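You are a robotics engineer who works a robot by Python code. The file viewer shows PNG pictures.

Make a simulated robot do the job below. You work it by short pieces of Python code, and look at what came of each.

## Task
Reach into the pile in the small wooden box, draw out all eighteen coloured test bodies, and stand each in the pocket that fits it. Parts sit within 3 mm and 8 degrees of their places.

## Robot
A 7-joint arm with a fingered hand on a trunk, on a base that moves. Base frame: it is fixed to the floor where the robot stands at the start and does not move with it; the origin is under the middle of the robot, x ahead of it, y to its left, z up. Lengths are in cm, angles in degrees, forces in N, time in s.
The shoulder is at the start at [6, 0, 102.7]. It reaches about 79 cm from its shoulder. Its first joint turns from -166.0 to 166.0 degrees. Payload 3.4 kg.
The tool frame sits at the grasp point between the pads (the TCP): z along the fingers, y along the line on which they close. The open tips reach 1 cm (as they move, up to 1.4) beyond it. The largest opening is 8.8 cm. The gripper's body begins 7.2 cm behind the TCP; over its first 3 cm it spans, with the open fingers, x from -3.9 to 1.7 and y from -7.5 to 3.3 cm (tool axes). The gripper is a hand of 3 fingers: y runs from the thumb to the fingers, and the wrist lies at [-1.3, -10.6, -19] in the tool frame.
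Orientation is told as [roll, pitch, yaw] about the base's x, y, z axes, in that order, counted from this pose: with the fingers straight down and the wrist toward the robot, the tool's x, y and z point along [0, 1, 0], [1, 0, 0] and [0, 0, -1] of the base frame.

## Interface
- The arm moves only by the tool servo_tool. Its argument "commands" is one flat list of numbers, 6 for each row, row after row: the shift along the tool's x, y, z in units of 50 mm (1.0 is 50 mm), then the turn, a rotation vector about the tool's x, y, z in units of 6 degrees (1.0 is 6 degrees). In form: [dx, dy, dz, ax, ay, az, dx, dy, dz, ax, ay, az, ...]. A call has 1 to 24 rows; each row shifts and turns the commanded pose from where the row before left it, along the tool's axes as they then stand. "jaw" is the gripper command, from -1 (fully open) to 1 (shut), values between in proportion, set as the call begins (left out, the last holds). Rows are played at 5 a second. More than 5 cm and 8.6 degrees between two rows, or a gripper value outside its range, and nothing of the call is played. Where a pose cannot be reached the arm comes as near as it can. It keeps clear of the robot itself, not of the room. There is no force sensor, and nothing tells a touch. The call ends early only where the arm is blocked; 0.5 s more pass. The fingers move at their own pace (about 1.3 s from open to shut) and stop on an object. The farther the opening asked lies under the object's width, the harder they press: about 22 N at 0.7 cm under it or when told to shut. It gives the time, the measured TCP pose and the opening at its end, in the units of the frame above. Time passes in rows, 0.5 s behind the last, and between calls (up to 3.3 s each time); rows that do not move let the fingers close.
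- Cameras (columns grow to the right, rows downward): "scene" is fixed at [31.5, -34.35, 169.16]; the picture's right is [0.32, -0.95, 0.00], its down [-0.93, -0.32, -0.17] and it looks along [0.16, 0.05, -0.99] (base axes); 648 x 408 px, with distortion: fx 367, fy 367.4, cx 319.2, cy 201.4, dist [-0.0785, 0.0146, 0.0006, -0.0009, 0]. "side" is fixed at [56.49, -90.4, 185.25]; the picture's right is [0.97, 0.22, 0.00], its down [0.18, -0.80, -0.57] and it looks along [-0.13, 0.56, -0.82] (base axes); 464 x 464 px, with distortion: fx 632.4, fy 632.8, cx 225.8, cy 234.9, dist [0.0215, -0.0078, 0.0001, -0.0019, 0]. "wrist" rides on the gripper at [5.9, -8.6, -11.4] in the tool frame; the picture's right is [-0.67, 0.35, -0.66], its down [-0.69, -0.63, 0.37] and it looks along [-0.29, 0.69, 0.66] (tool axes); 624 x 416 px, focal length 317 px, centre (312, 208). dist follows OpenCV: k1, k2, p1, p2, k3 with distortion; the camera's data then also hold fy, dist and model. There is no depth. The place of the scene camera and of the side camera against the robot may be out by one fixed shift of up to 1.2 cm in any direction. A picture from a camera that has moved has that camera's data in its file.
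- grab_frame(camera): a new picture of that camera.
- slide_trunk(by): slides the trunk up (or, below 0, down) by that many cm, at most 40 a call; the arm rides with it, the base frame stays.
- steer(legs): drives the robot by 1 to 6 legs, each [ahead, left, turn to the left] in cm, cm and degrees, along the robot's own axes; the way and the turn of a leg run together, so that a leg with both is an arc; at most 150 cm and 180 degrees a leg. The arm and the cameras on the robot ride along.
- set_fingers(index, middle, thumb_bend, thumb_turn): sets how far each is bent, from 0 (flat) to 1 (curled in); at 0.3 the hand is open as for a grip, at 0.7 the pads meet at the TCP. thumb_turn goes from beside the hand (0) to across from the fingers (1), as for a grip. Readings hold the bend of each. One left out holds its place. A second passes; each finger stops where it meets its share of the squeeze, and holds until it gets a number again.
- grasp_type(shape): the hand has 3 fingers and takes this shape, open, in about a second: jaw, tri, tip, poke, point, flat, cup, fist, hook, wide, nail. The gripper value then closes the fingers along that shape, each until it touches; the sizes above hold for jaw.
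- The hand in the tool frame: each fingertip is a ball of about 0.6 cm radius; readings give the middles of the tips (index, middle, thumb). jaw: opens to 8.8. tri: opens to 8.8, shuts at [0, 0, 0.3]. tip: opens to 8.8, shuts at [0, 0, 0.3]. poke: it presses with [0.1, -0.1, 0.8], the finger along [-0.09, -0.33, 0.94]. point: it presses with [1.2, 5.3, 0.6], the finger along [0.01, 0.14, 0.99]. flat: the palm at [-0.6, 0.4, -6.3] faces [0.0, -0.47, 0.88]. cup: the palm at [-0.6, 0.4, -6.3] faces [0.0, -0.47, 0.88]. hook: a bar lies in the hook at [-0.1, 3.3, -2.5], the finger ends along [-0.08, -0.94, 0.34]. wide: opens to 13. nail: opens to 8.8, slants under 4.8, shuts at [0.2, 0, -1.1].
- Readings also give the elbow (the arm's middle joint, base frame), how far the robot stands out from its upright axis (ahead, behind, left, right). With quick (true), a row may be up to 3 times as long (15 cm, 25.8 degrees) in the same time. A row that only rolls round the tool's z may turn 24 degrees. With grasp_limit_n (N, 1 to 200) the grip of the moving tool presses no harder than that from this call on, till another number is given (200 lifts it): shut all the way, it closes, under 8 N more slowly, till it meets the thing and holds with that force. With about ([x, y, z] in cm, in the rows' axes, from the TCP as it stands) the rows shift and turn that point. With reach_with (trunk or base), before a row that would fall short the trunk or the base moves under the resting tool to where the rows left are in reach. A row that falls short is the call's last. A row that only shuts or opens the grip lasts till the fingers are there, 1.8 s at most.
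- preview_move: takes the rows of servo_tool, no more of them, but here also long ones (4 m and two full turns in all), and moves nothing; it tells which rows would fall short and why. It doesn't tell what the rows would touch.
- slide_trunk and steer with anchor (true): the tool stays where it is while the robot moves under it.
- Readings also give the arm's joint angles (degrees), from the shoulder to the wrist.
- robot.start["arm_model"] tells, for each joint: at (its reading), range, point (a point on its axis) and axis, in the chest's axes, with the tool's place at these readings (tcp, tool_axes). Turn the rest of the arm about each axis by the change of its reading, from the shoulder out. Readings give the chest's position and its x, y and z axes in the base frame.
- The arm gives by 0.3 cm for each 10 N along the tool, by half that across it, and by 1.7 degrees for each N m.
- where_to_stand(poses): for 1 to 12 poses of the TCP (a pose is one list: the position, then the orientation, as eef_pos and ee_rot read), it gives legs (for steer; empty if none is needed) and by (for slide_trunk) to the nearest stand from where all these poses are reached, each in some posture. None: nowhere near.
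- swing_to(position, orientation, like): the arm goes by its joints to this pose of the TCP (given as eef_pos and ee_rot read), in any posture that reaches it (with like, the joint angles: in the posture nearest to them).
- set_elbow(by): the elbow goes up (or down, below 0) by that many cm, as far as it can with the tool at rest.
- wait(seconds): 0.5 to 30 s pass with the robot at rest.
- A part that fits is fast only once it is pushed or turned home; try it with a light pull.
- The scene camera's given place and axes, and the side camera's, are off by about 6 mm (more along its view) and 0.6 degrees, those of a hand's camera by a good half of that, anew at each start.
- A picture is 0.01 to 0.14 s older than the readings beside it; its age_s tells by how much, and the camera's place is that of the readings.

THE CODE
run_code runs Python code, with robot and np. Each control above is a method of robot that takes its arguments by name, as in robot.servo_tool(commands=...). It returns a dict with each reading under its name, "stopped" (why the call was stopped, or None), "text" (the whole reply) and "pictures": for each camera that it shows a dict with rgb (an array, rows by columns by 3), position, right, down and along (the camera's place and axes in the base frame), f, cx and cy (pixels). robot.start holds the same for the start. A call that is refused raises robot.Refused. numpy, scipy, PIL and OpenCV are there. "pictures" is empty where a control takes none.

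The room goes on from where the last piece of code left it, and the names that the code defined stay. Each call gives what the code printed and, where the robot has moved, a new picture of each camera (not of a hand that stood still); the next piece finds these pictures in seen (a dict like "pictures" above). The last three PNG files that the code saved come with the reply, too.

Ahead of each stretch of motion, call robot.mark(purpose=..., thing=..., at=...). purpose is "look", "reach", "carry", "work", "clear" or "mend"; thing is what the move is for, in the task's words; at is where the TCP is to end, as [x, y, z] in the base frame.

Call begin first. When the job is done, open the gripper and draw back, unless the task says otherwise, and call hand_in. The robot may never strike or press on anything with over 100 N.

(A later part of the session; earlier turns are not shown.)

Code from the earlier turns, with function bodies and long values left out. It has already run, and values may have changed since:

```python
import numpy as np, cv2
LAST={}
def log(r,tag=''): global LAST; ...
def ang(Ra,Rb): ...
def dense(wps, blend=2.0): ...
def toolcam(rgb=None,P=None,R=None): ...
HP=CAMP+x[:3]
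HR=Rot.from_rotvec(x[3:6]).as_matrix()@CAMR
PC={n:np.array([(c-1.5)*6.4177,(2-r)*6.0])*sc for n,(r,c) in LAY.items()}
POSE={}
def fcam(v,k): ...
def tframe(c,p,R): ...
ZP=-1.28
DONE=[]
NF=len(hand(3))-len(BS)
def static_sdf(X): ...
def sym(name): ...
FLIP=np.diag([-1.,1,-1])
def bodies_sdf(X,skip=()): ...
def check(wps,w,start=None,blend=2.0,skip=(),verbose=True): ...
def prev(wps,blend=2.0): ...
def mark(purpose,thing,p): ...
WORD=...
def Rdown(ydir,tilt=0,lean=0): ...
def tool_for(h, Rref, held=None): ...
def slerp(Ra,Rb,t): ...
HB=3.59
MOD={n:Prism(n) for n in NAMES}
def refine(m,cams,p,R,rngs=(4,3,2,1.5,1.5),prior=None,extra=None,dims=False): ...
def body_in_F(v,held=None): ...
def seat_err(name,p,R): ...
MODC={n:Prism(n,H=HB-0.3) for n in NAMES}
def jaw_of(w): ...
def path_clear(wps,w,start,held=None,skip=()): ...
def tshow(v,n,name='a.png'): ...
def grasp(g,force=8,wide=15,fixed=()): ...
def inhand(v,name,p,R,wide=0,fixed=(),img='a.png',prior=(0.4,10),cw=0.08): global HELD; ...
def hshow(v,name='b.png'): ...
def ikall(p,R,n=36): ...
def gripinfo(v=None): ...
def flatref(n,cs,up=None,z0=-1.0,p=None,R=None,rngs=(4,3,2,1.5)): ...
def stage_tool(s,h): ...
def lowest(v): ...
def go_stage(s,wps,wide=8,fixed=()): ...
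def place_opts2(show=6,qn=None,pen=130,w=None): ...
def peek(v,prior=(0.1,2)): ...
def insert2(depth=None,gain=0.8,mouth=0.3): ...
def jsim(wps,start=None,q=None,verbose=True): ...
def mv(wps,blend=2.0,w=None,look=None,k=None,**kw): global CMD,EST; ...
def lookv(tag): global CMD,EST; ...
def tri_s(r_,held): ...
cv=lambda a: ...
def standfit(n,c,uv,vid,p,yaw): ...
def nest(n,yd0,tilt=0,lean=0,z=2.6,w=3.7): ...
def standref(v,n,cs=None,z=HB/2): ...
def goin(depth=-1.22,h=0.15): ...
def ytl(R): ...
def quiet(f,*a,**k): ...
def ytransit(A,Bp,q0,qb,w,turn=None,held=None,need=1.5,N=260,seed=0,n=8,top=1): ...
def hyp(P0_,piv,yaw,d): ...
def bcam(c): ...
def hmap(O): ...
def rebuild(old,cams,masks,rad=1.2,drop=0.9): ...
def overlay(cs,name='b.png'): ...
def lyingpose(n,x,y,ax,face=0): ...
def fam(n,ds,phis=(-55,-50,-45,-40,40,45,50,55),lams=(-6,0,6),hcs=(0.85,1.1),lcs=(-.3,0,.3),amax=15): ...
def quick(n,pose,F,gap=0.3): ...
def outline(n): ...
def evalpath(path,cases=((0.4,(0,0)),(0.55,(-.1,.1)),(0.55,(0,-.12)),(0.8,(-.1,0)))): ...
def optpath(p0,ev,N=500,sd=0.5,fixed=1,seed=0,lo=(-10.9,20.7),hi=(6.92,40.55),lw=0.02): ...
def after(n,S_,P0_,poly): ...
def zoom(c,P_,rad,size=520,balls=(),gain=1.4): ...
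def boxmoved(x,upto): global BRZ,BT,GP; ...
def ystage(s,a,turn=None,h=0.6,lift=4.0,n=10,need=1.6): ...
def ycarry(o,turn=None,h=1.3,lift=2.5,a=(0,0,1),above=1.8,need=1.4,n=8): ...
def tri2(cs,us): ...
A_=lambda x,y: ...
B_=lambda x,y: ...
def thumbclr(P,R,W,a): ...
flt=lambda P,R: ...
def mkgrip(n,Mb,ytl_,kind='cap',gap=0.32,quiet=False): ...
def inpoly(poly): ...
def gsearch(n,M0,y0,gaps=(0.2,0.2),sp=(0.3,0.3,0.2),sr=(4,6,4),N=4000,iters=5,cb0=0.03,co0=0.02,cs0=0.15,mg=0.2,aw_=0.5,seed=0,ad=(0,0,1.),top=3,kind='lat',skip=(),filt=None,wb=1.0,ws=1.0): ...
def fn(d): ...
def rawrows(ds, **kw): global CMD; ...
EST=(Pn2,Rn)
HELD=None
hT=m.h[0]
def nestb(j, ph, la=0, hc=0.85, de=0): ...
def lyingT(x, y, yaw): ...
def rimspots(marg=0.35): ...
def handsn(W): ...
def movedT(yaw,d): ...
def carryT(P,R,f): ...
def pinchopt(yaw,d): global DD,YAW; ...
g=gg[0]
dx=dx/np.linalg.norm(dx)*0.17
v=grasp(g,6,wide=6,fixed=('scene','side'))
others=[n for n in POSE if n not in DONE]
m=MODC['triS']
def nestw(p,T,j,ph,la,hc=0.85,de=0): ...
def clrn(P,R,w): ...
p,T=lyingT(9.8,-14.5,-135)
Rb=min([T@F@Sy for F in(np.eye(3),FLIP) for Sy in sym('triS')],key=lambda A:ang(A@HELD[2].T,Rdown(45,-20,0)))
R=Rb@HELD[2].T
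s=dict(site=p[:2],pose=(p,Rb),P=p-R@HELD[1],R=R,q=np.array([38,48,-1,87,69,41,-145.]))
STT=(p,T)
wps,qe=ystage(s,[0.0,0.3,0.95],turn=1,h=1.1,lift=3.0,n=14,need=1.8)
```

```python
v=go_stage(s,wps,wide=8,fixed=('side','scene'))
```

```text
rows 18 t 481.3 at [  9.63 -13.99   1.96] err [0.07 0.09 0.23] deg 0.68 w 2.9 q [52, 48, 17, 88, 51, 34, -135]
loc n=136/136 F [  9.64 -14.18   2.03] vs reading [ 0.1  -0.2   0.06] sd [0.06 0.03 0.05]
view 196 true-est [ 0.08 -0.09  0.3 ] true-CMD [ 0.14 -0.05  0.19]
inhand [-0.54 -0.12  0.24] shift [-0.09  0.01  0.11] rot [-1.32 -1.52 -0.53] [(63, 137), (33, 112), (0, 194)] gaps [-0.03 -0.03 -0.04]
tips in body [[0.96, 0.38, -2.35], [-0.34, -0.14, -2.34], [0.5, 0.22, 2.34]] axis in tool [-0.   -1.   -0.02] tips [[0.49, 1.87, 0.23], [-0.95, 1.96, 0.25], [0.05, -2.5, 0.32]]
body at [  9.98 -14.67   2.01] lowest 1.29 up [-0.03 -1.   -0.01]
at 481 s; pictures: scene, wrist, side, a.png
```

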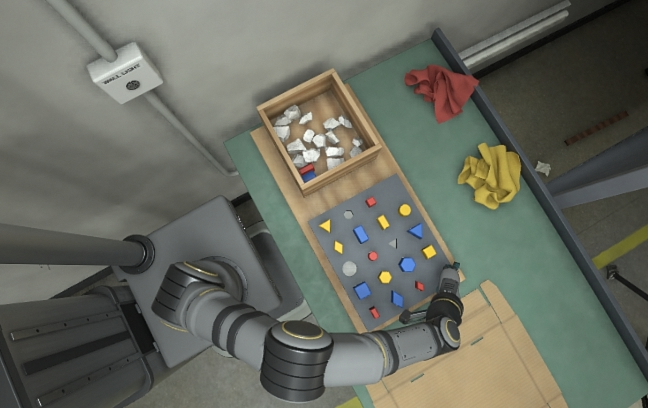

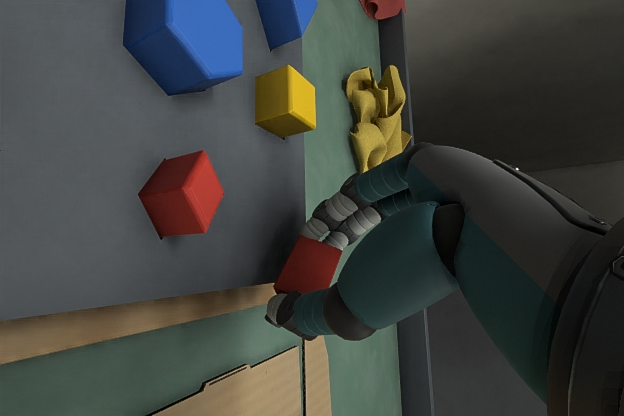

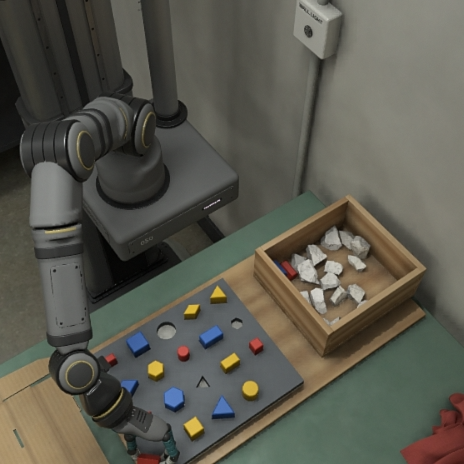

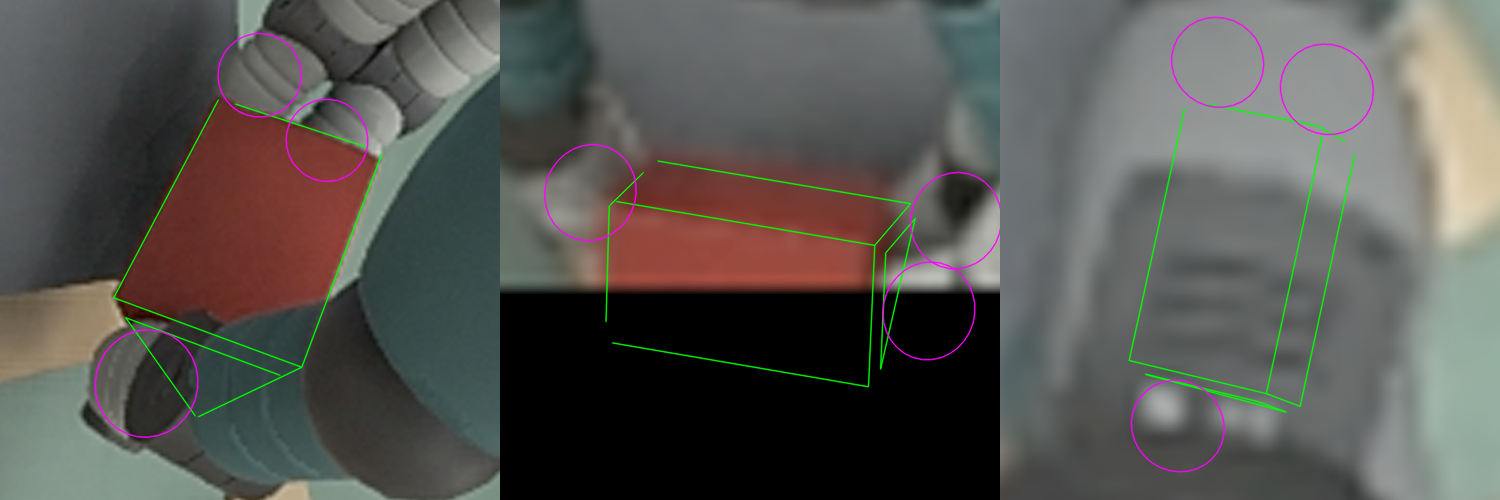

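```python
p,T=lyingT(9.8,-14.43,-135); s['pose']=(p,s['pose'][1]); P_,R_=stage_tool(s,0.0); Tt=np.array(v['tips']); zi=(P_+Tt@R_.T)[:,2]; dz=0.64-zi[0]; print('tips z',zi,'drop %.2f'%dz,'corr',P_+[0,0,dz]-EST[0],ang(R_,EST[1]))
Ps=(P_+[0,0,dz],R_); keepH=HELD; HELD=None; POSE['triS']=(p,T)
gn=nestw(p,T,1,-13,-6); Wn=gn['w']+1.15; gn['a']=-gn['R'][:,2]; pre=(gn['P']+gn['a']*2.6+[0,0,0.15],gn['R']); print(ang(Ps[1],pre[1]))
up=(Ps[0]+[0,0,2.6],Ps[1]); check([(up[0],up[1],1.5)],4.5,start=Ps)
best=[]
for e_ in (0.7,1,1.5):
  for dx in (0,-1,-2):
    for dy in (-0.5,-1.5,-2.5):
      for dz_ in (0.5,1.5):
        wp=[(up[0]+(s_**e_)*(pre[0]-up[0])+np.sin(np.pi*s_)*np.array([dx,dy,dz_]),slerp(up[1],pre[1],s_)) for s_ in np.linspace(0,1,9)[1:]]
        c,Pd=path_clear(wp,Wn,up,None); best.append((min(c.min(),0.9)-0.03*np.linalg.norm(np.diff(Pd,axis=0),axis=1).sum(),e_,dx,dy,dz_,round(c.min(),2),wp))
best.sort(key=lambda a:-a[0]); print([b[:6] for b in best[:3]]); mid=best[0][6]; check(mid,Wn,start=up); jsim(mid+[(gn['P'],gn['R'])],up); check([(gn['P'],gn['R'],1)],Wn,start=pre); HELD=keepH
```

```text
tips z [0.36 0.85 0.34] drop 0.28 corr [-0.17  0.25 -1.04] 1.9160082446248776
144.44027328534176
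{'static': '0.14@0/15 s0', 'bodies': '0.33@0/15 s2', 'stones': '34.58@0/15 s3'}
[(np.float64(0.7086037897339502), 1.5, -2, -0.5, 1.5, np.float64(0.93)), (np.float64(0.7031590704495132), 1.5, -1, -0.5, 1.5, np.float64(0.87)), (np.float64(0.701698118515558), 1.5, -2, -1.5, 1.5, np.float64(0.9))]
{'static': '1.64@99/100 s1', 'bodies': '0.74@0/100 s2', 'stones': '35.30@0/100 s7'}
jsim step 8 travel [17, 16, 15, 12, 45, 26, 97] end [63, 59, 17, 92, 92, 39, -42] margin 37 |q6|min 34 arm clr 2.0 elbow [-26. -10.  34.]
{'static': '0.49@19/20 s1', 'bodies': '0.10@11/20 s1', 'stones': '37.03@19/20 s2'}
at 481 s; pictures: none, as the robot has not moved
```

```python
mark('carry',WORD['triS'],Ps[0]); v=mv([(Ps[0]+[0,0,0.25],Ps[1],0.6),(Ps[0],Ps[1],0.3)],blend=0.2,look='at triS'); print('tips',(EST[0]+np.array(v['tips'])@EST[1].T).round(2).tolist(),v['tips'].tolist()); pk=peek(v); lowest(v); hshow(v)
```

```text
rows 3 t 482.2 at [  9.45 -14.01   1.13] err [-0.02 -0.08  0.14] deg 0.19 w 2.91 q [51, 48, 16, 87, 50, 34, -133]
loc n=135/135 F [  9.42 -14.02   1.33] vs reading [ 0.09 -0.1   0.16] sd [0.06 0.03 0.05]
view 197 true-est [-0.05 -0.09  0.34] true-CMD [ 0.06 -0.13  0.49]
tips [[10.42, -12.59, 0.92], [11.49, -13.31, 1.48], [7.71, -15.83, 0.96]] [[0.43, 1.71, 0.32], [-0.95, 1.96, 0.25], [0.05, -2.5, 0.32]]
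peek shift [ 0.04 -0.03 -0.02] rot [ 0.27  2.16 -0.06] [(64, 137)] median px 0.25
body at [  9.75 -14.52   1.29] lowest 0.62 up [ 0. -1. -0.]
at 482 s; pictures: scene, wrist, side, b.png
```

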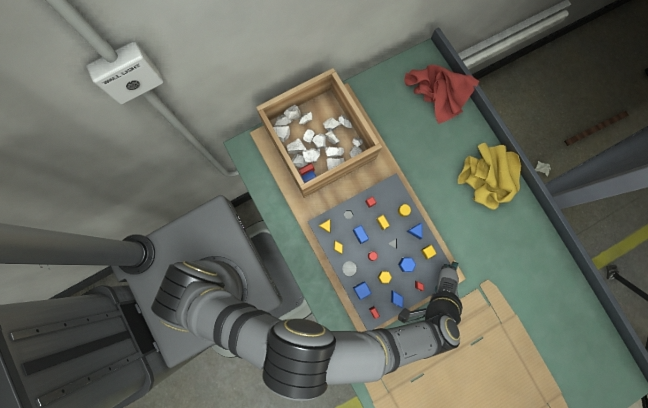

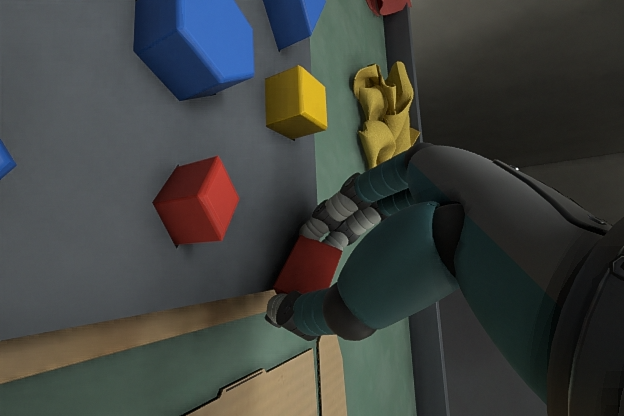

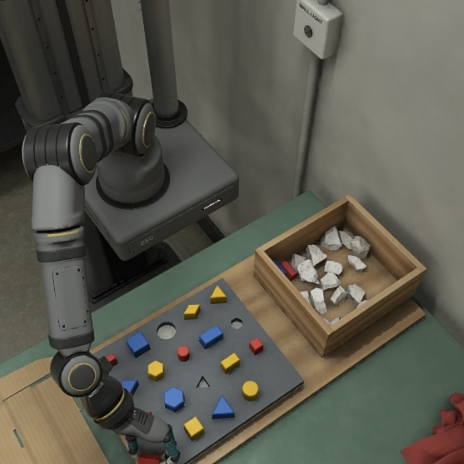

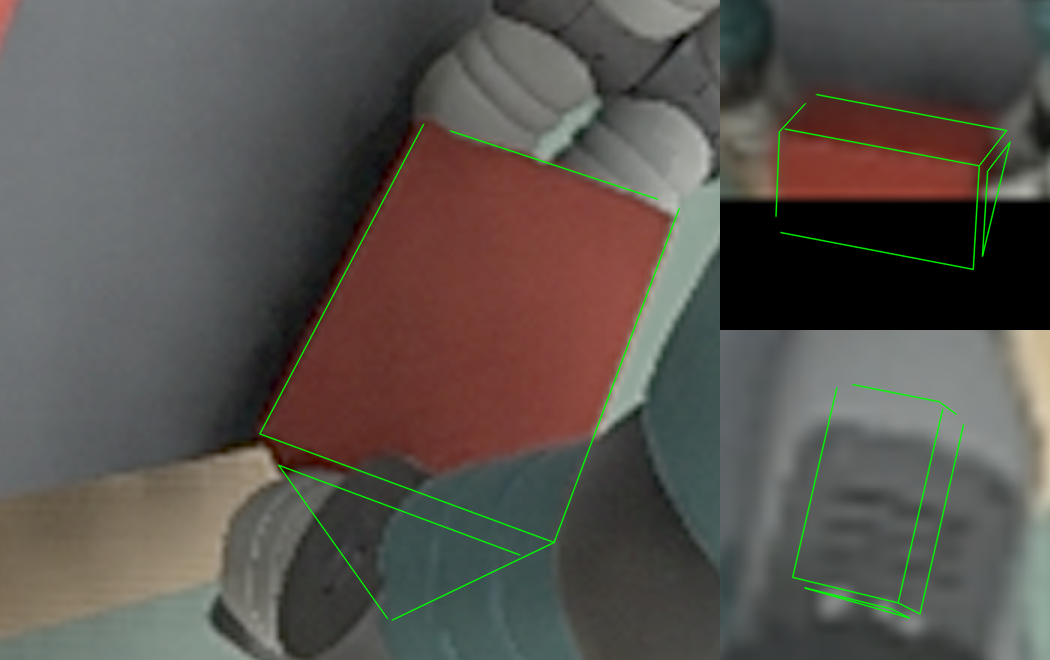

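```python
rawrows([[0.02,0.1,0.17]]); mark('clear',WORD['triS'],EST[0]); r=log(robot.servo_tool(commands=[0.]*6,jaw=jaw_of(4.5))); HELD=None; v=lookv('at triS'); POSE['triS']=(np.array([9.78,-14.43,hT]),T)
flatref('triS',[v['cam'],fcam(v,'side')],z0=0.0,rngs=(6,4,3,2,1.5)); tshow(v,'triS')
```

```text
t 482.8 None [  9.23 -13.86   1.17] [[0.43, 1.71, 0.32], [-0.95, 1.96, 0.25], [0.05, -2.5, 0.32]]
loc n=139/139 F [  9.32 -13.94   1.31] vs reading [ 0.09 -0.12  0.18] sd [0.06 0.03 0.05]
view 198 true-est [-0.1   0.08 -0.02] true-CMD [-0.06 -0.15  0.3 ]
triS [  9.69 -14.4    0.68] moved [-0.09  0.03  0.01] axis [-0.69 -0.72 -0.  ] [(53, 137), (2, 113)]
tips [[0.59, 3.08, 0.35], [-0.96, 2.8, 0.32], [-0.02, -2.99, 0.33]]
at 485 s; pictures: scene, wrist, side, a.png
```

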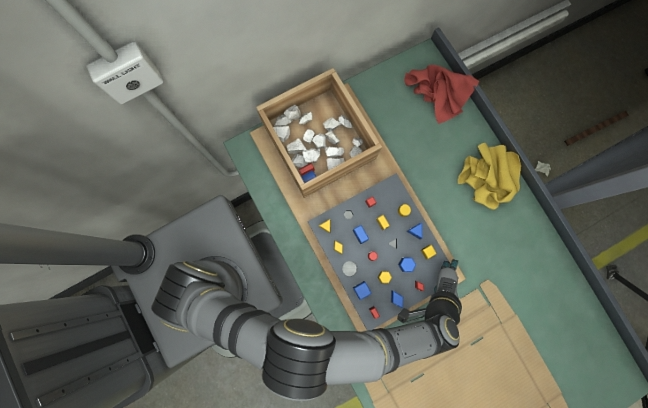

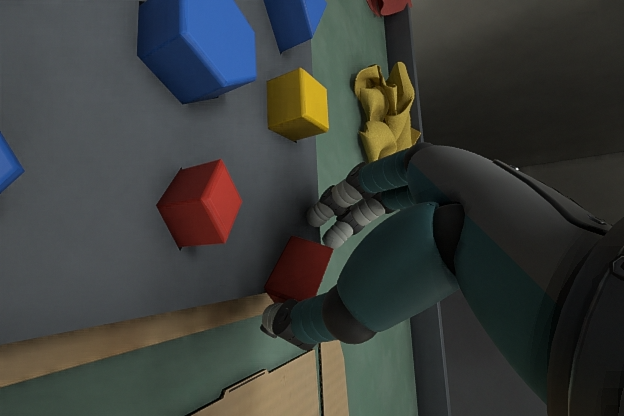

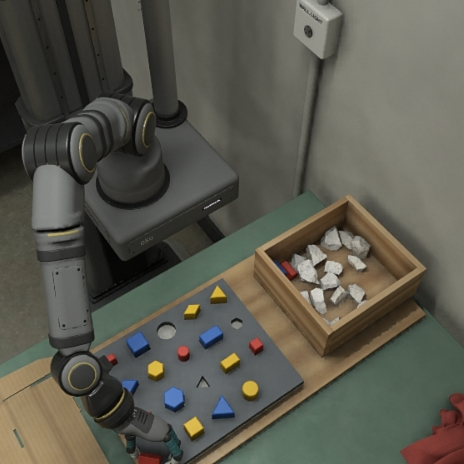

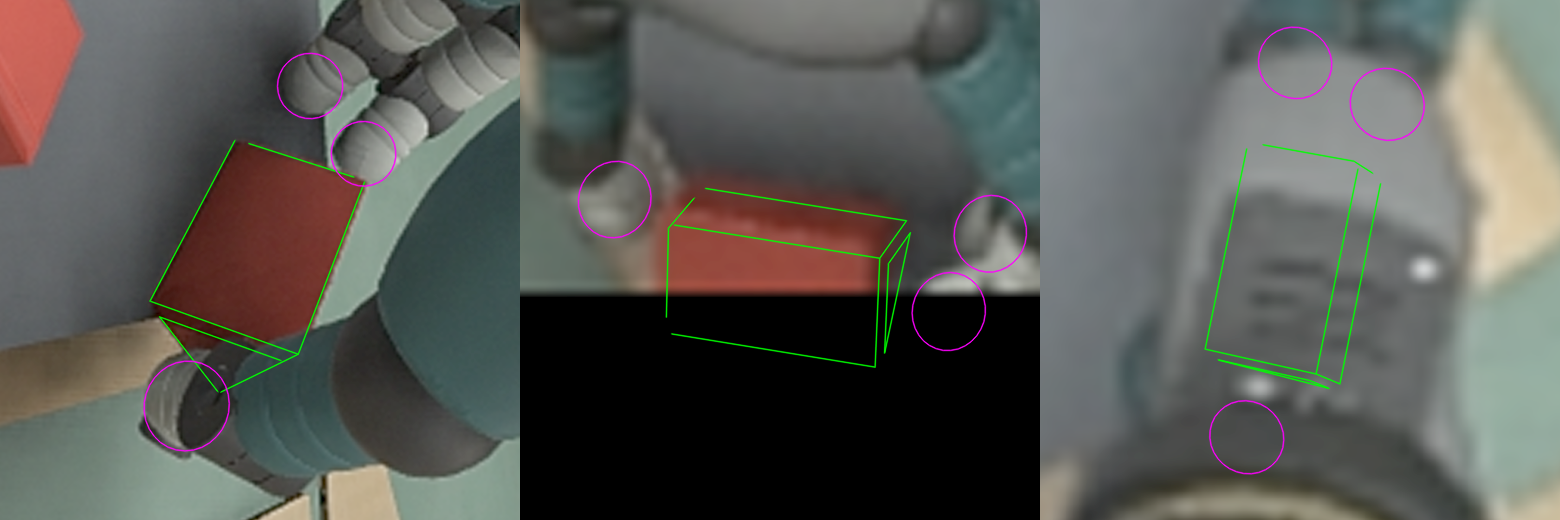

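```python
p,T=POSE['triS']; T=min([T@F@Sy for F in(np.eye(3),FLIP) for Sy in sym('triS')],key=lambda A:ang(A,STT[1])); POSE['triS']=(p,T)
gn=nestw(p,T,1,-13,-6); gn['a']=-gn['R'][:,2]; pre=(gn['P']+gn['a']*2.8+[0,0,0.15],gn['R']); up=(EST[0]+[0,0,2.6],EST[1])
mid=[(up[0]+(s_**1.5)*(pre[0]-up[0])+np.sin(np.pi*s_)*np.array([-2,-1.0,1.5]),slerp(up[1],pre[1],s_)) for s_ in np.linspace(0,1,9)[1:]]; wps=[(EST[0]+[0,0,1.2],EST[1],1.5),(up[0],up[1],2.0)]+mid
c=check(wps,4.5,blend=1); check(mid,4.5,start=up); st,Q=jsim(wps); prev(wps); print(len(dense([EST]+wps,1)[0]))
cc,_=path_clear(mid,4.5,up,None); assert cc.min()>0.5 and st<20
mark('reach',WORD['triS'],gn['P']); v=mv(wps,blend=1,look='regrip triS'); flatref('triS',[v['cam'],fcam(v,'scene')],z0=0.0,rngs=(6,4,3,2,1.5)); tshow(v,'triS')
```

```text
{'static': '0.55@0/105 s0', 'bodies': '0.38@0/105 s2', 'stones': '34.88@0/105 s3'}
{'static': '1.58@99/100 s12', 'bodies': '1.37@0/100 s2', 'stones': '35.31@0/100 s7'}
jsim step 6 travel [13, 17, 14, 15, 39, 25, 96] end [63, 58, 13, 91, 87, 44, -37] margin 39 |q6|min 34 arm clr 2.0 elbow [-27. -10.  34.]
every row is in reach
22
rows 21 t 489.4 at [  7.37 -17.21   1.8 ] err [0.08 0.01 0.11] deg 0.29 w 4.6 q [63, 57, 12, 91, 87, 44, -36]
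loc n=27/27 F [  7.37 -17.14   1.89] vs reading [0.06 0.08 0.13] sd [0.11 0.12 0.11]
view 199 true-est [0.07 0.08 0.19] true-CMD [0.05 0.02 0.32]
triS [  9.63 -14.34   0.67] moved [-0.06  0.05 -0.  ] axis [-0.69 -0.72 -0.  ] [(140, 202), (41, 194)]
tips [[0.45, 2.78, 0.27], [-0.96, 2.8, 0.32], [-0.02, -2.99, 0.33]]
at 489 s; pictures: scene, wrist, side, a.png
```

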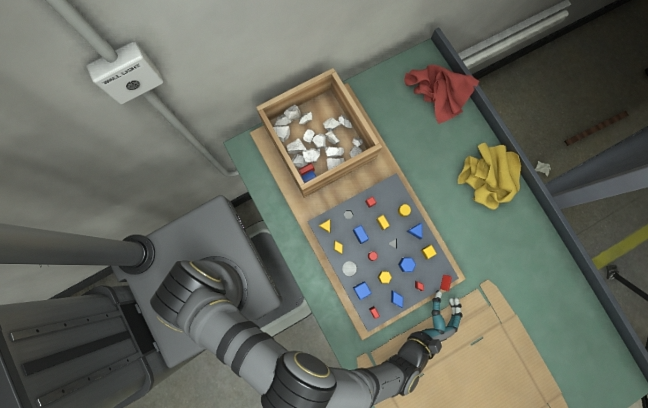

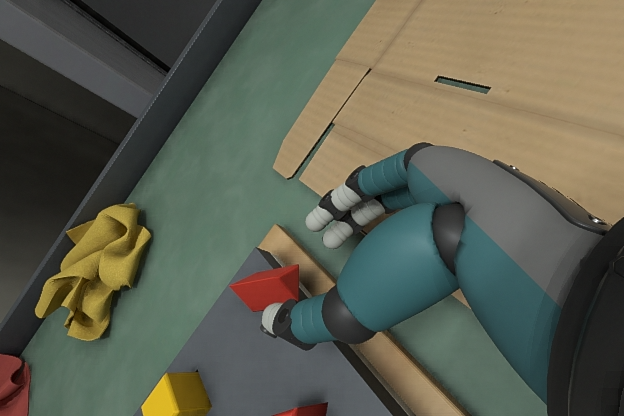

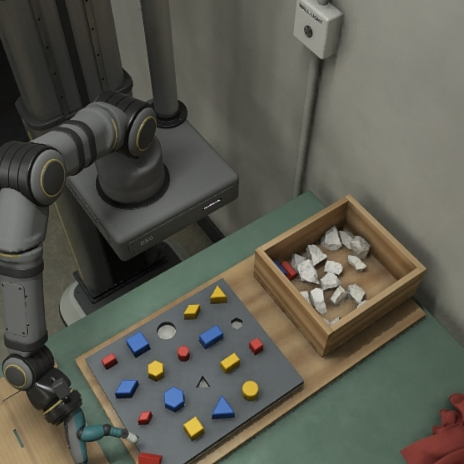

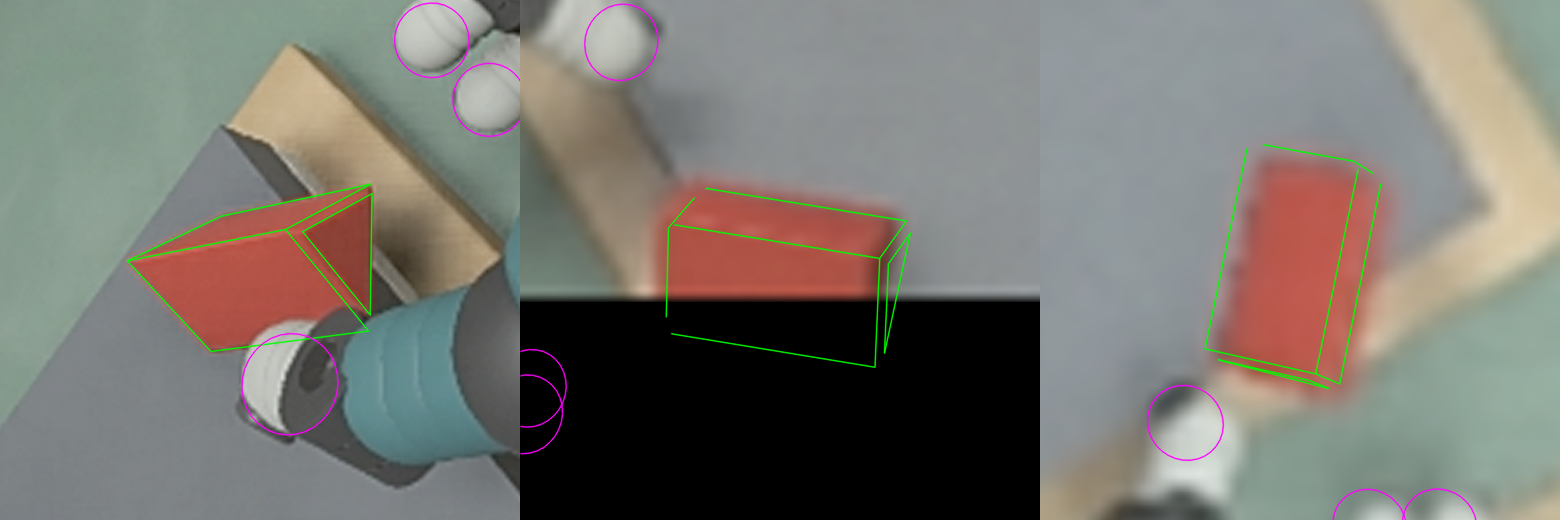

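```python
p,T=POSE['triS']; gn=nestw(p,T,1,-13,-6,hc=0.95); Wn=gn['w']+1.4; print(gn['C'].round(2).tolist(),clrn(gn['P'],gn['R'],gn['w']),'|',clrn(gn['P'],gn['R'],Wn))
wps=[(gn['P']+T[:,2]*1.6+[0,0,0.1],gn['R'],1.2),(gn['P'],gn['R'],0.8)]; check(wps,Wn,blend=0.6)
v=mv(wps,blend=0.6,w=Wn,look='at triS'); print('off plan',gn['R'].T@(EST[0]-gn['P']),'%.1f deg'%ang(EST[1],gn['R']))
def relfit(v,n,prior=(0.25,2),fixed=()):
    ct=toolcam(v['pics']['wrist']['rgb'],HP,HR); pf,Rf=v['F']; p_,R_=POSE[n]; p1,R1,sc=refine(MOD[n],[ct]+[tframe(fcam(v,k),pf,Rf) for k in fixed],Rf.T@(p_-pf),Rf.T@R_,rngs=(4,3,2,1.5,1.2),prior=prior)
    print('rel shift',p1-Rf.T@(p_-pf),'%.1f deg'%ang(R1,Rf.T@R_),sc,'tips in body',((np.array(v['tips'])-p1)@R1).round(2).tolist()); return p1,R1
p1,R1=relfit(v,'triS'); E_=np.array([np.r_[m.pg[1],z] for z in (0.95,)])@R1.T+p1; print('edge in tool',E_,'fingers mid',np.array(v['tips'])[:2].mean(0)); tshow(v,'triS')
```

```text
[[-1.47, 0.04, 0.81], [-0.82, 1.25, 1.16], [1.0, -0.77, 0.64]] near 0.13@1 far 2.37@28 bodies 2.70@22 | near 0.44@1 far 2.37@28 bodies 2.57@22
{'static': '0.44@19/20 s1', 'bodies': '0.36@14/20 s1', 'stones': '36.94@19/20 s2'}
rows 4 t 490.9 at [  8.96 -15.11   0.93] err [-0.04  0.12  0.07] deg 0.27 w 2.72 q [61, 58, 14, 91, 91, 41, -40]
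loc n=28/28 F [  9.03 -15.13   1.03] vs reading [0.14 0.04 0.13] sd [0.1  0.12 0.11]
view 200 true-est [0.04 0.1  0.18] true-CMD [0.05 0.11 0.28]
off plan [ 0.15 -0.13  0.05] 0.1 deg
rel shift [-0.04  0.03  0.  ] 2.6 deg [(142, 202)] tips in body [[-2.0, 0.18, 0.77], [-1.32, 1.33, 1.07], [1.47, -1.24, 0.46]]
edge in tool [[-0.37  1.46  0.3 ]] fingers mid [-0.18  1.93  0.34]
tips [[0.5, 1.92, 0.32], [-0.87, 1.94, 0.37], [-0.02, -1.81, 0.29]]
at 491 s; pictures: scene, wrist, side, a.png
```

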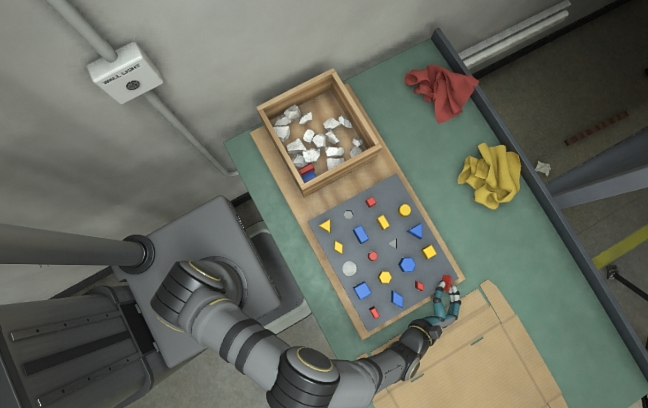

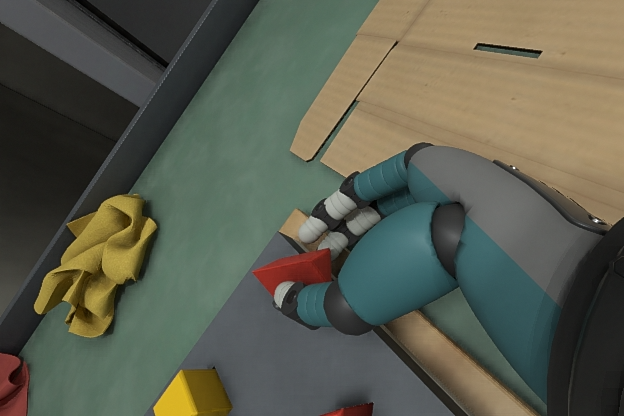

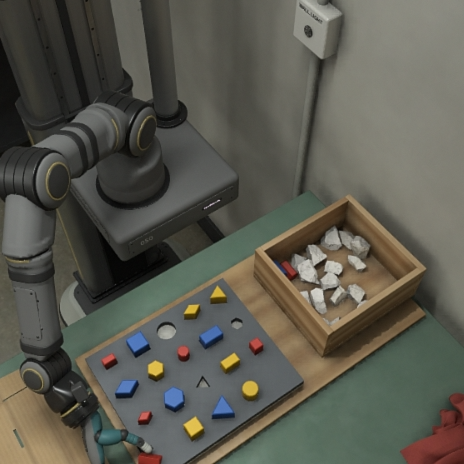

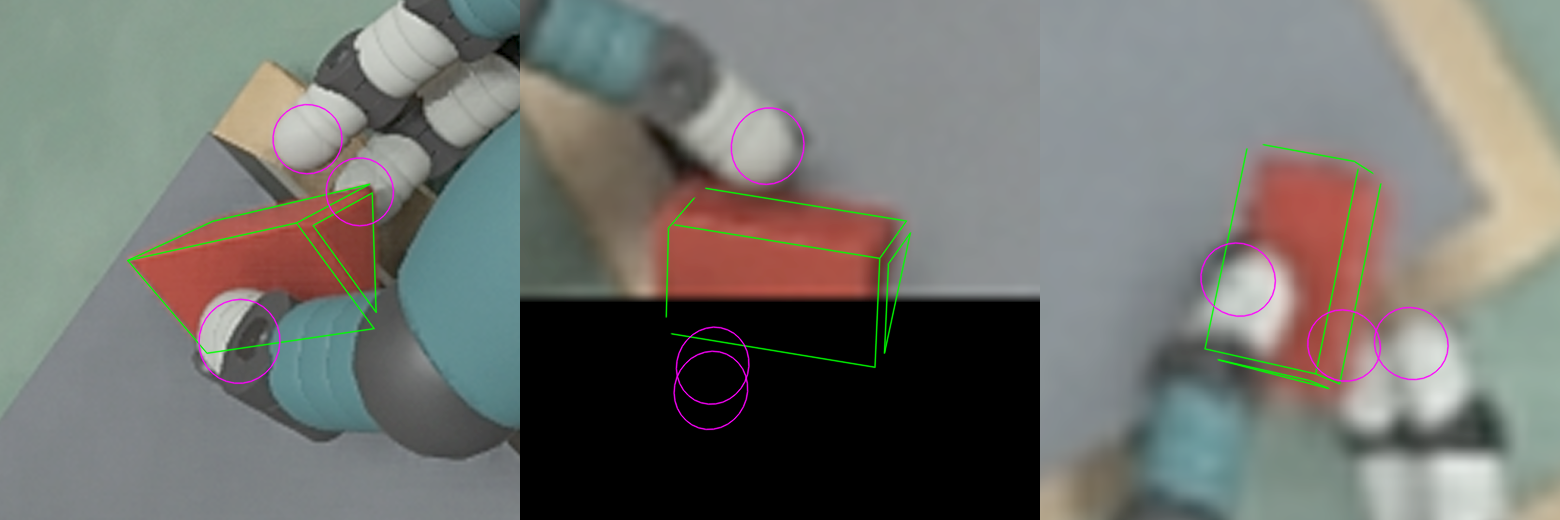

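```python
v=mv([(EST[0]-0.17*EST[1][:,0]+0.05*EST[1][:,1],EST[1],0.3)],k=1.0,look='at triS'); p1,R1=relfit(v,'triS'); e_=(np.r_[m.pg[1],0.95]@R1.T+p1)-np.array(v['tips'])[:2].mean(0); print('edge - fingers',e_)
if abs(e_[0])<0.15:
    gn['T']=POSE['triS'][1]; v=grasp(gn,5,wide=15,fixed=())
```

```text
rows 2 t 491.5 at [  8.84 -15.22   0.66] err [-0.13 -0.08 -0.21] deg 0.23 w 2.78 q [61, 59, 14, 91, 91, 41, -40]
loc n=28/28 F [  9.03 -15.12   0.93] vs reading [0.18 0.19 0.14] sd [0.11 0.12 0.11]
view 201 true-est [0.06 0.01 0.06] true-CMD [0.11 0.12 0.34]
rel shift [-0.01 -0.02  0.04] 1.8 deg [(142, 202)] tips in body [[-2.04, 0.4, 0.84], [-1.32, 1.53, 1.03], [1.69, -1.29, 0.61]]
edge - fingers [-0.02 -0.59 -0.08]
grip t 493.0 w 1.39 [[0.45, 0.98, 0.28], [-0.95, 1.12, 0.25], [0.01, -1.12, 0.16]] [0.67, 0.65, 0.63, 1.0]
loc n=25/25 F [  8.95 -15.29   0.87] vs reading [0.19 0.03 0.23] sd [0.11 0.12 0.11]
view 202 true-est [-0.09 -0.17 -0.06] true-CMD [ 0.03 -0.05  0.28]
inhand [ 0.12 -0.04  0.95] shift [ 0.1   0.13 -0.22] rot [3.04 5.71 5.88] [(127, 198)] gaps [ 0.01 -0.08 -0.12]
tips in body [[-1.43, -0.04, 0.66], [-0.91, 1.17, 1.15], [0.99, -0.55, 0.59]] axis in tool [-0.34  0.13 -0.93] tips [[0.45, 0.98, 0.28], [-0.95, 1.12, 0.25], [0.01, -1.12, 0.16]]
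at 493 s; pictures: scene, wrist, side, a.png
```

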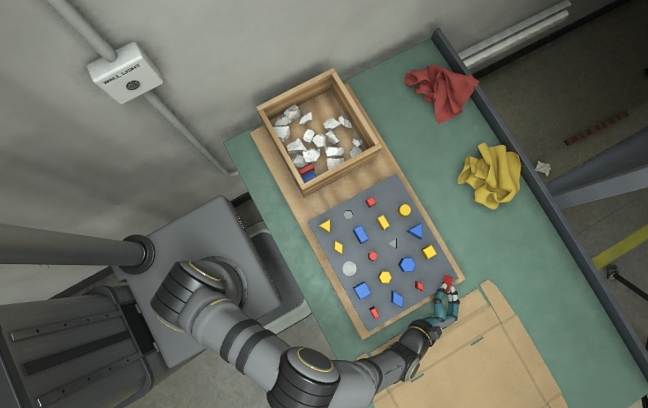

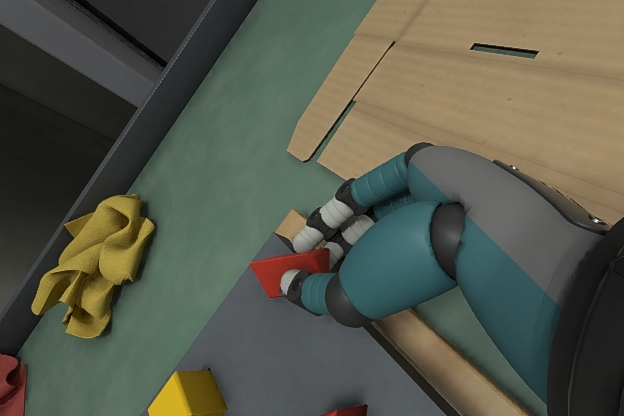

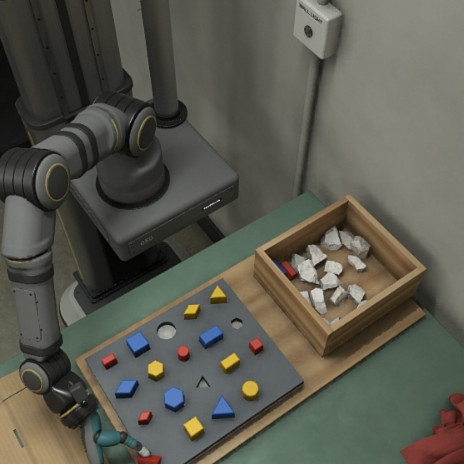

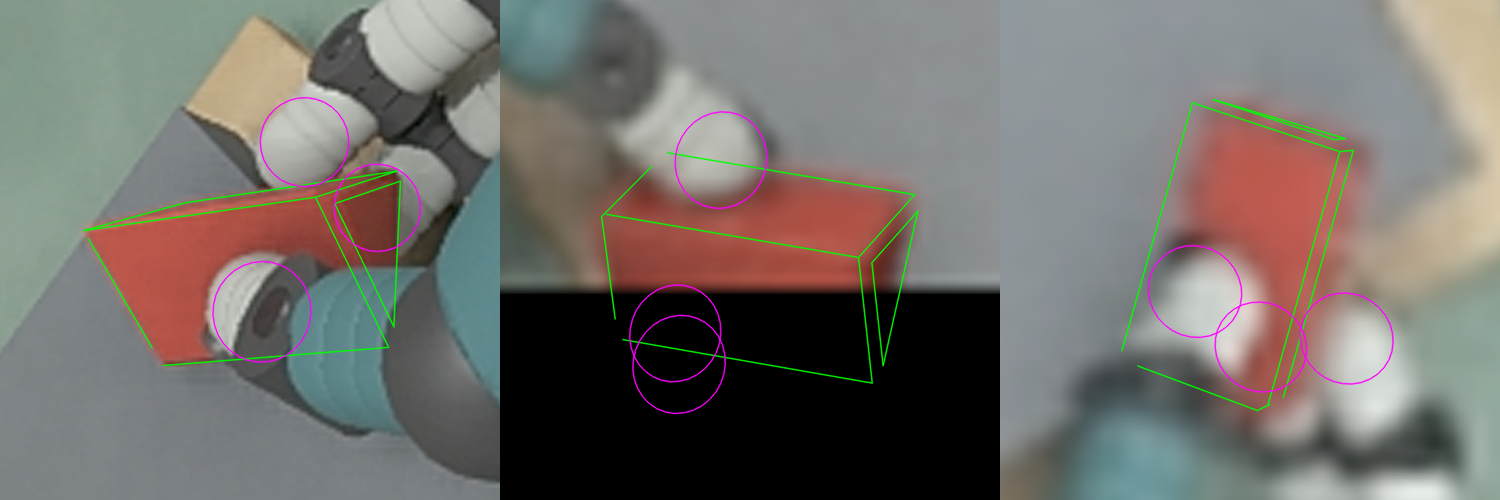

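```python
mark('carry',WORD['triS'],np.r_[PC['triS'],1.6]); v=mv([(EST[0]+[0,-0.1,0.8],EST[1],0.8),(EST[0]+[0,0.2,2.8],EST[1],1.5)],look='lifted triS'); inhand(v,*HELD,wide=20,cw=0.12,prior=(0.25,15),fixed=()); gripinfo(v)
po=place_opts2(qn=np.array([0,35,15,120,30,-35,-70.]),w=2.5)
```

```text
rows 4 t 494.5 at [  8.96 -15.06   3.49] err [ 0.02  0.03 -0.18] deg 0.11 w 1.17 q [61, 54, 15, 94, 90, 41, -37]
loc n=41/44 F [  8.89 -15.     3.77] vs reading [0.01 0.08 0.25] sd [0.07 0.09 0.11]
view 203 true-est [-0.06  0.09  0.1 ] true-CMD [-0.05  0.07  0.21]
inhand [-0.02 -0.04  0.98] shift [-0.14  0.    0.02] rot [ -1.68 -10.98  -0.82] [(89, 141)] gaps [ 0.02 -0.04  0.02]
tips in body [[-1.44, -0.05, 0.73], [-0.87, 1.21, 0.96], [1.11, -0.63, 0.62]] axis in tool [-0.15  0.1  -0.98] tips [[0.45, 0.98, 0.28], [-0.92, 1.08, 0.32], [0.02, -1.27, 0.22]]
k 2 cost 231 clr 1.30 (far 3.8 bodies 1.3) ydir 37 tilt 10 turn 129 [28, 29, -1, 120, 87, 35, -144]
k 1 cost 330 clr 0.84 (far 3.8 bodies 0.8) ydir -83 tilt 10 turn 87 [-3, 40, -1, 100, -52, 59, 120]
k 0 cost 485 clr 1.34 (far 3.8 bodies 1.3) ydir 157 tilt 10 turn 146 [35, 74, 38, 47, -19, 108, -164]
depth -1.22
at 494 s; pictures: scene, wrist, side, a.png
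```

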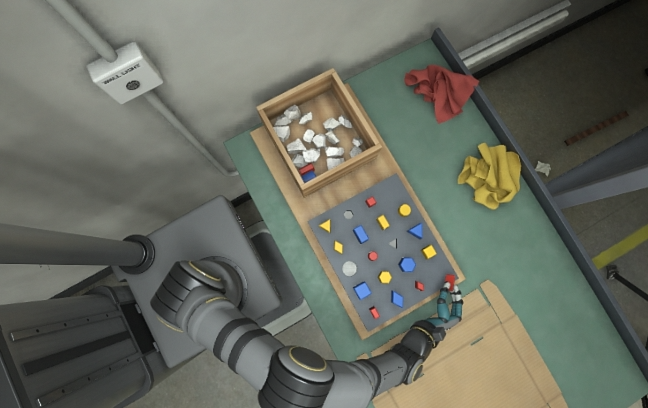

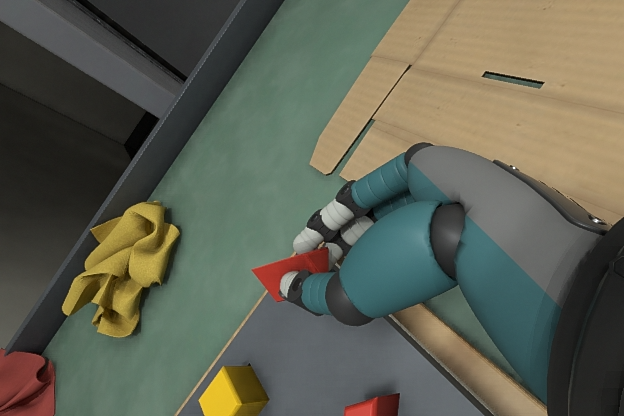

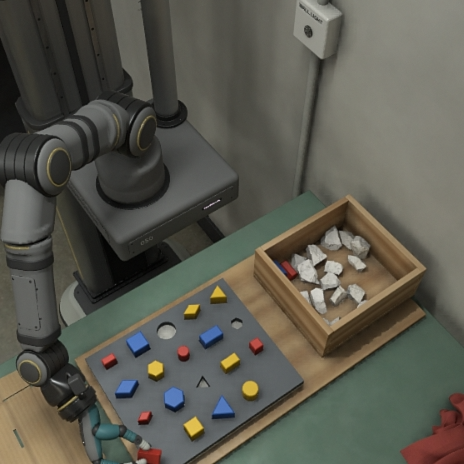

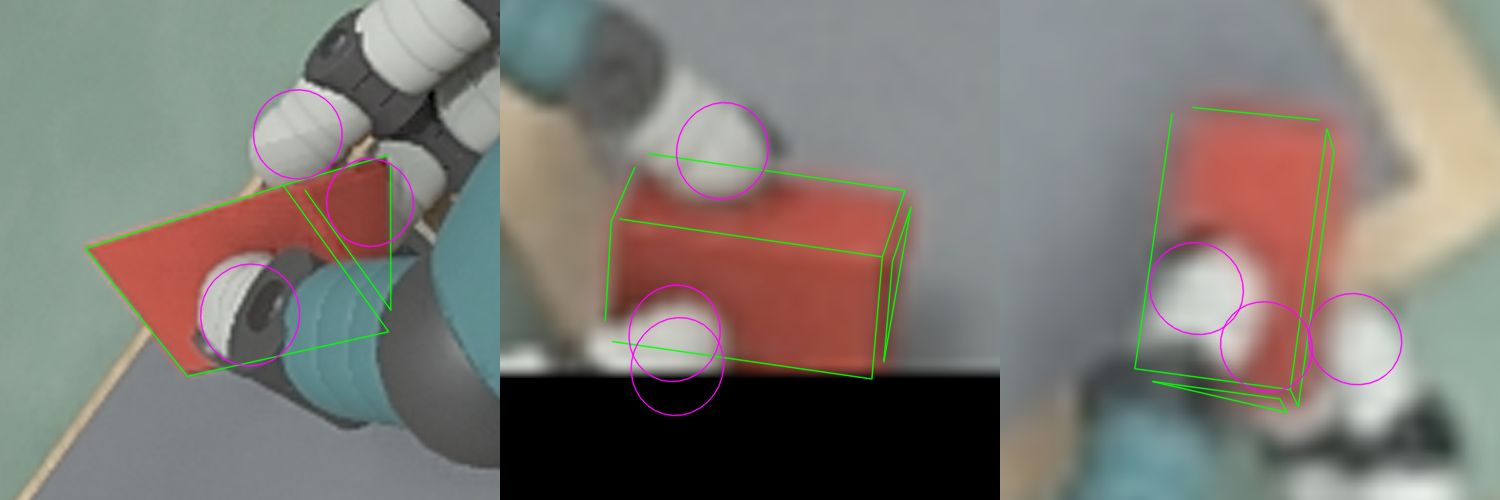

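```python
o=po[0]; Ph,Rh=tool_for(1.3,o['R']); top_=Ph+[0,0,2.6]
wps=[(EST[0]+(s_**1.3)*(top_-EST[0])+np.sin(np.pi*s_)*np.array([0,0,2.2]),slerp(EST[1],Rh,s_)) for s_ in np.linspace(0,1,11)[1:]]+[(Ph,Rh,2.0)]
c=check(wps,LAST['width']); jsim(wps); prev(wps); print(len(dense([EST]+wps)[0]))
```

```text
{'static': '1.85@0/100 s1', 'bodies': '3.80@0/100 s68', 'stones': '22.08@99/100 s4', 'held': [2.8, 3.2, 3.4, 3.6, 3.8, 3.1, 2.9, 2.8, 2.6, 2.3, 2.1, 2.0, 2.0, 1.9, 1.9, 2.0, 2.3, 2.8, 2.2, 1.3]}
jsim step 6 travel [14, 35, 22, 27, 30, 25, 94] end [58, 29, 31, 120, 66, 24, -131] margin 27 |q6|min 24 arm clr 2.0 elbow [-29.  -1.  45.]
every row is in reach
21
at 494 s; pictures: scene, wrist, side
```

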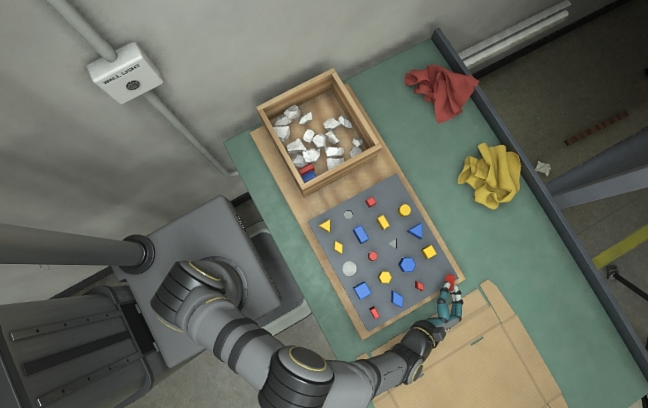

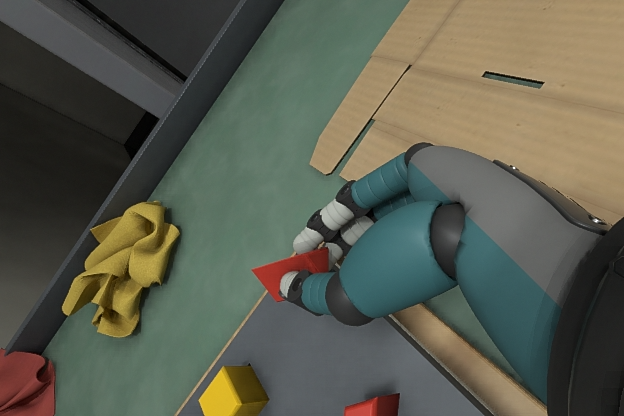

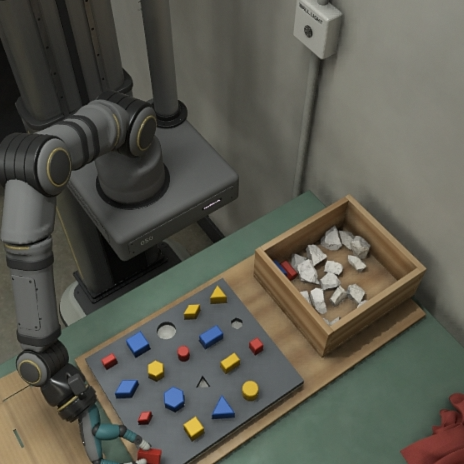

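```python
v=mv(wps,look='hover triS'); inhand(v,*HELD,wide=12,cw=0.12,prior=(0.2,10),fixed=('side','scene')); gripinfo(v); seat_err('triS',*body_in_F(v))
```

```text
rows 20 t 499.0 at [ 2.65 -0.05  4.1 ] err [-0.31 -0.15  0.04] deg 0.27 w 1.13 q [54, 27, 26, 121, 70, 26, -134]
loc n=276/290 F [ 2.62 -0.01  4.25] vs reading [ 0.01 -0.04  0.11] sd [0.03 0.02 0.03]
view 204 true-est [-0.34 -0.1   0.19] true-CMD [-0.35 -0.08  0.26]
inhand [-0.02  0.01  1.02] shift [-0.    0.04  0.04] rot [ 0.08 -2.26  0.4 ] [(88, 141), (86, 145), (0, 206)] gaps [-0.01 -0.04 -0.05]
tips in body [[-1.39, -0.06, 0.79], [-0.83, 1.21, 0.97], [1.05, -0.57, 0.67]] axis in tool [-0.11  0.1  -0.99] tips [[0.45, 0.98, 0.28], [-0.92, 1.08, 0.32], [-0.01, -1.15, 0.24]]
triS foot off [-0.24 -0.14] foot z 1.46 tilt 2.5 yaw 0.5
at 499 s; pictures: scene, wrist, side, a.png
```

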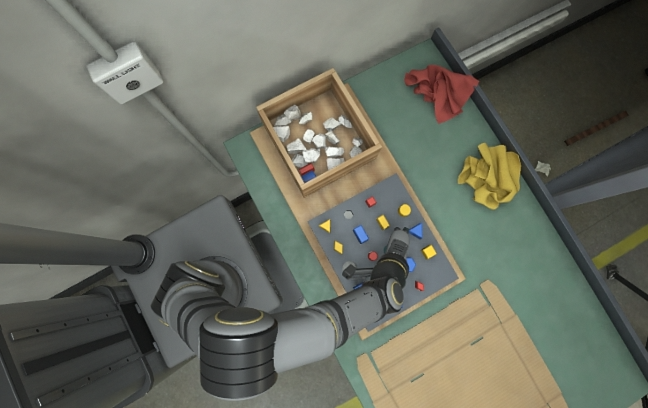

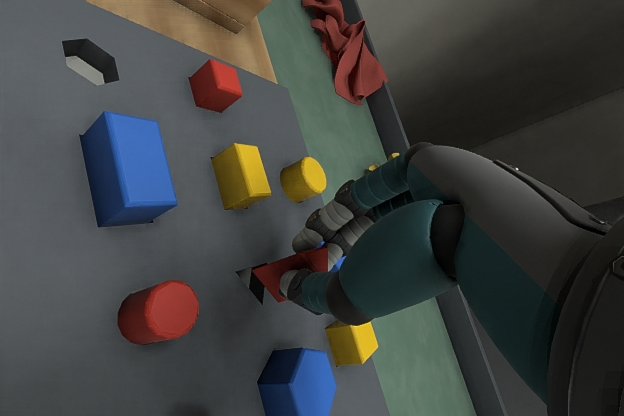

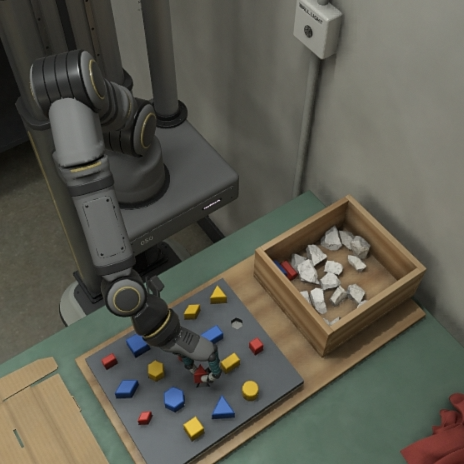

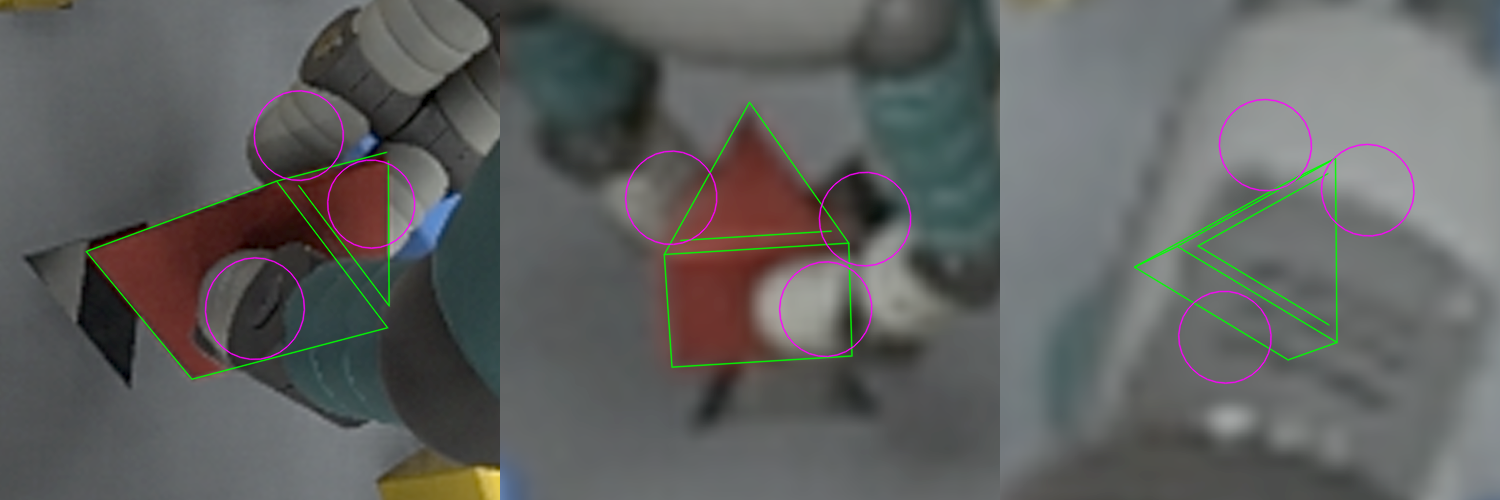

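```python
v=insert2()
```

```text
corr [ 0.32  0.05 -1.15] 2.5 deg
rows 3 t 500.1 at [3.11 0.11 2.87] err [ 0.16  0.06 -0.23] deg 0.28 w 1.13 q [53, 31, 25, 118, 68, 27, -132]
loc n=258/269 F [2.99 0.08 3.02] vs reading [-0.07 -0.02  0.14] sd [0.02 0.02 0.03]
view 205 true-est [ 0.05  0.04 -0.08] true-CMD [-0.23 -0.03  0.13]
peek shift [-0.04  0.04  0.05] rot [-0.29 -0.26  0.74] [(93, 141)] median px 0.16
triS foot off [0.06 0.03] foot z 0.22 tilt 0.2 yaw 0.0
{'static': '0.53@19/20 s2', 'bodies': '1.46@19/20 s6', 'stones': '21.94@19/20 s4', 'held': [0.1, -0.4, -0.9, -1.2]}
rows 4 t 501.4 at [ 3.06 -0.06  1.59] err [ 0.12 -0.1   0.01] deg 0.16 w 1.13 q [52, 34, 24, 117, 70, 26, -135]
loc n=254/267 F [ 3.06 -0.02  1.55] vs reading [ 0.09 -0.02 -0.02] sd [0.02 0.02 0.03]
view 206 true-est [ 0.12 -0.06 -0.04] true-CMD [-0.07 -0.08  0.07]
peek shift [0.01 0.01 0.02] rot [ 0.54  1.54 -0.18] [(59, 141)] median px 0.21
triS foot off [ 0.12 -0.07] foot z -1.26 tilt 0.1 yaw 0.0
at 501 s; pictures: scene, wrist, side, b.png
```

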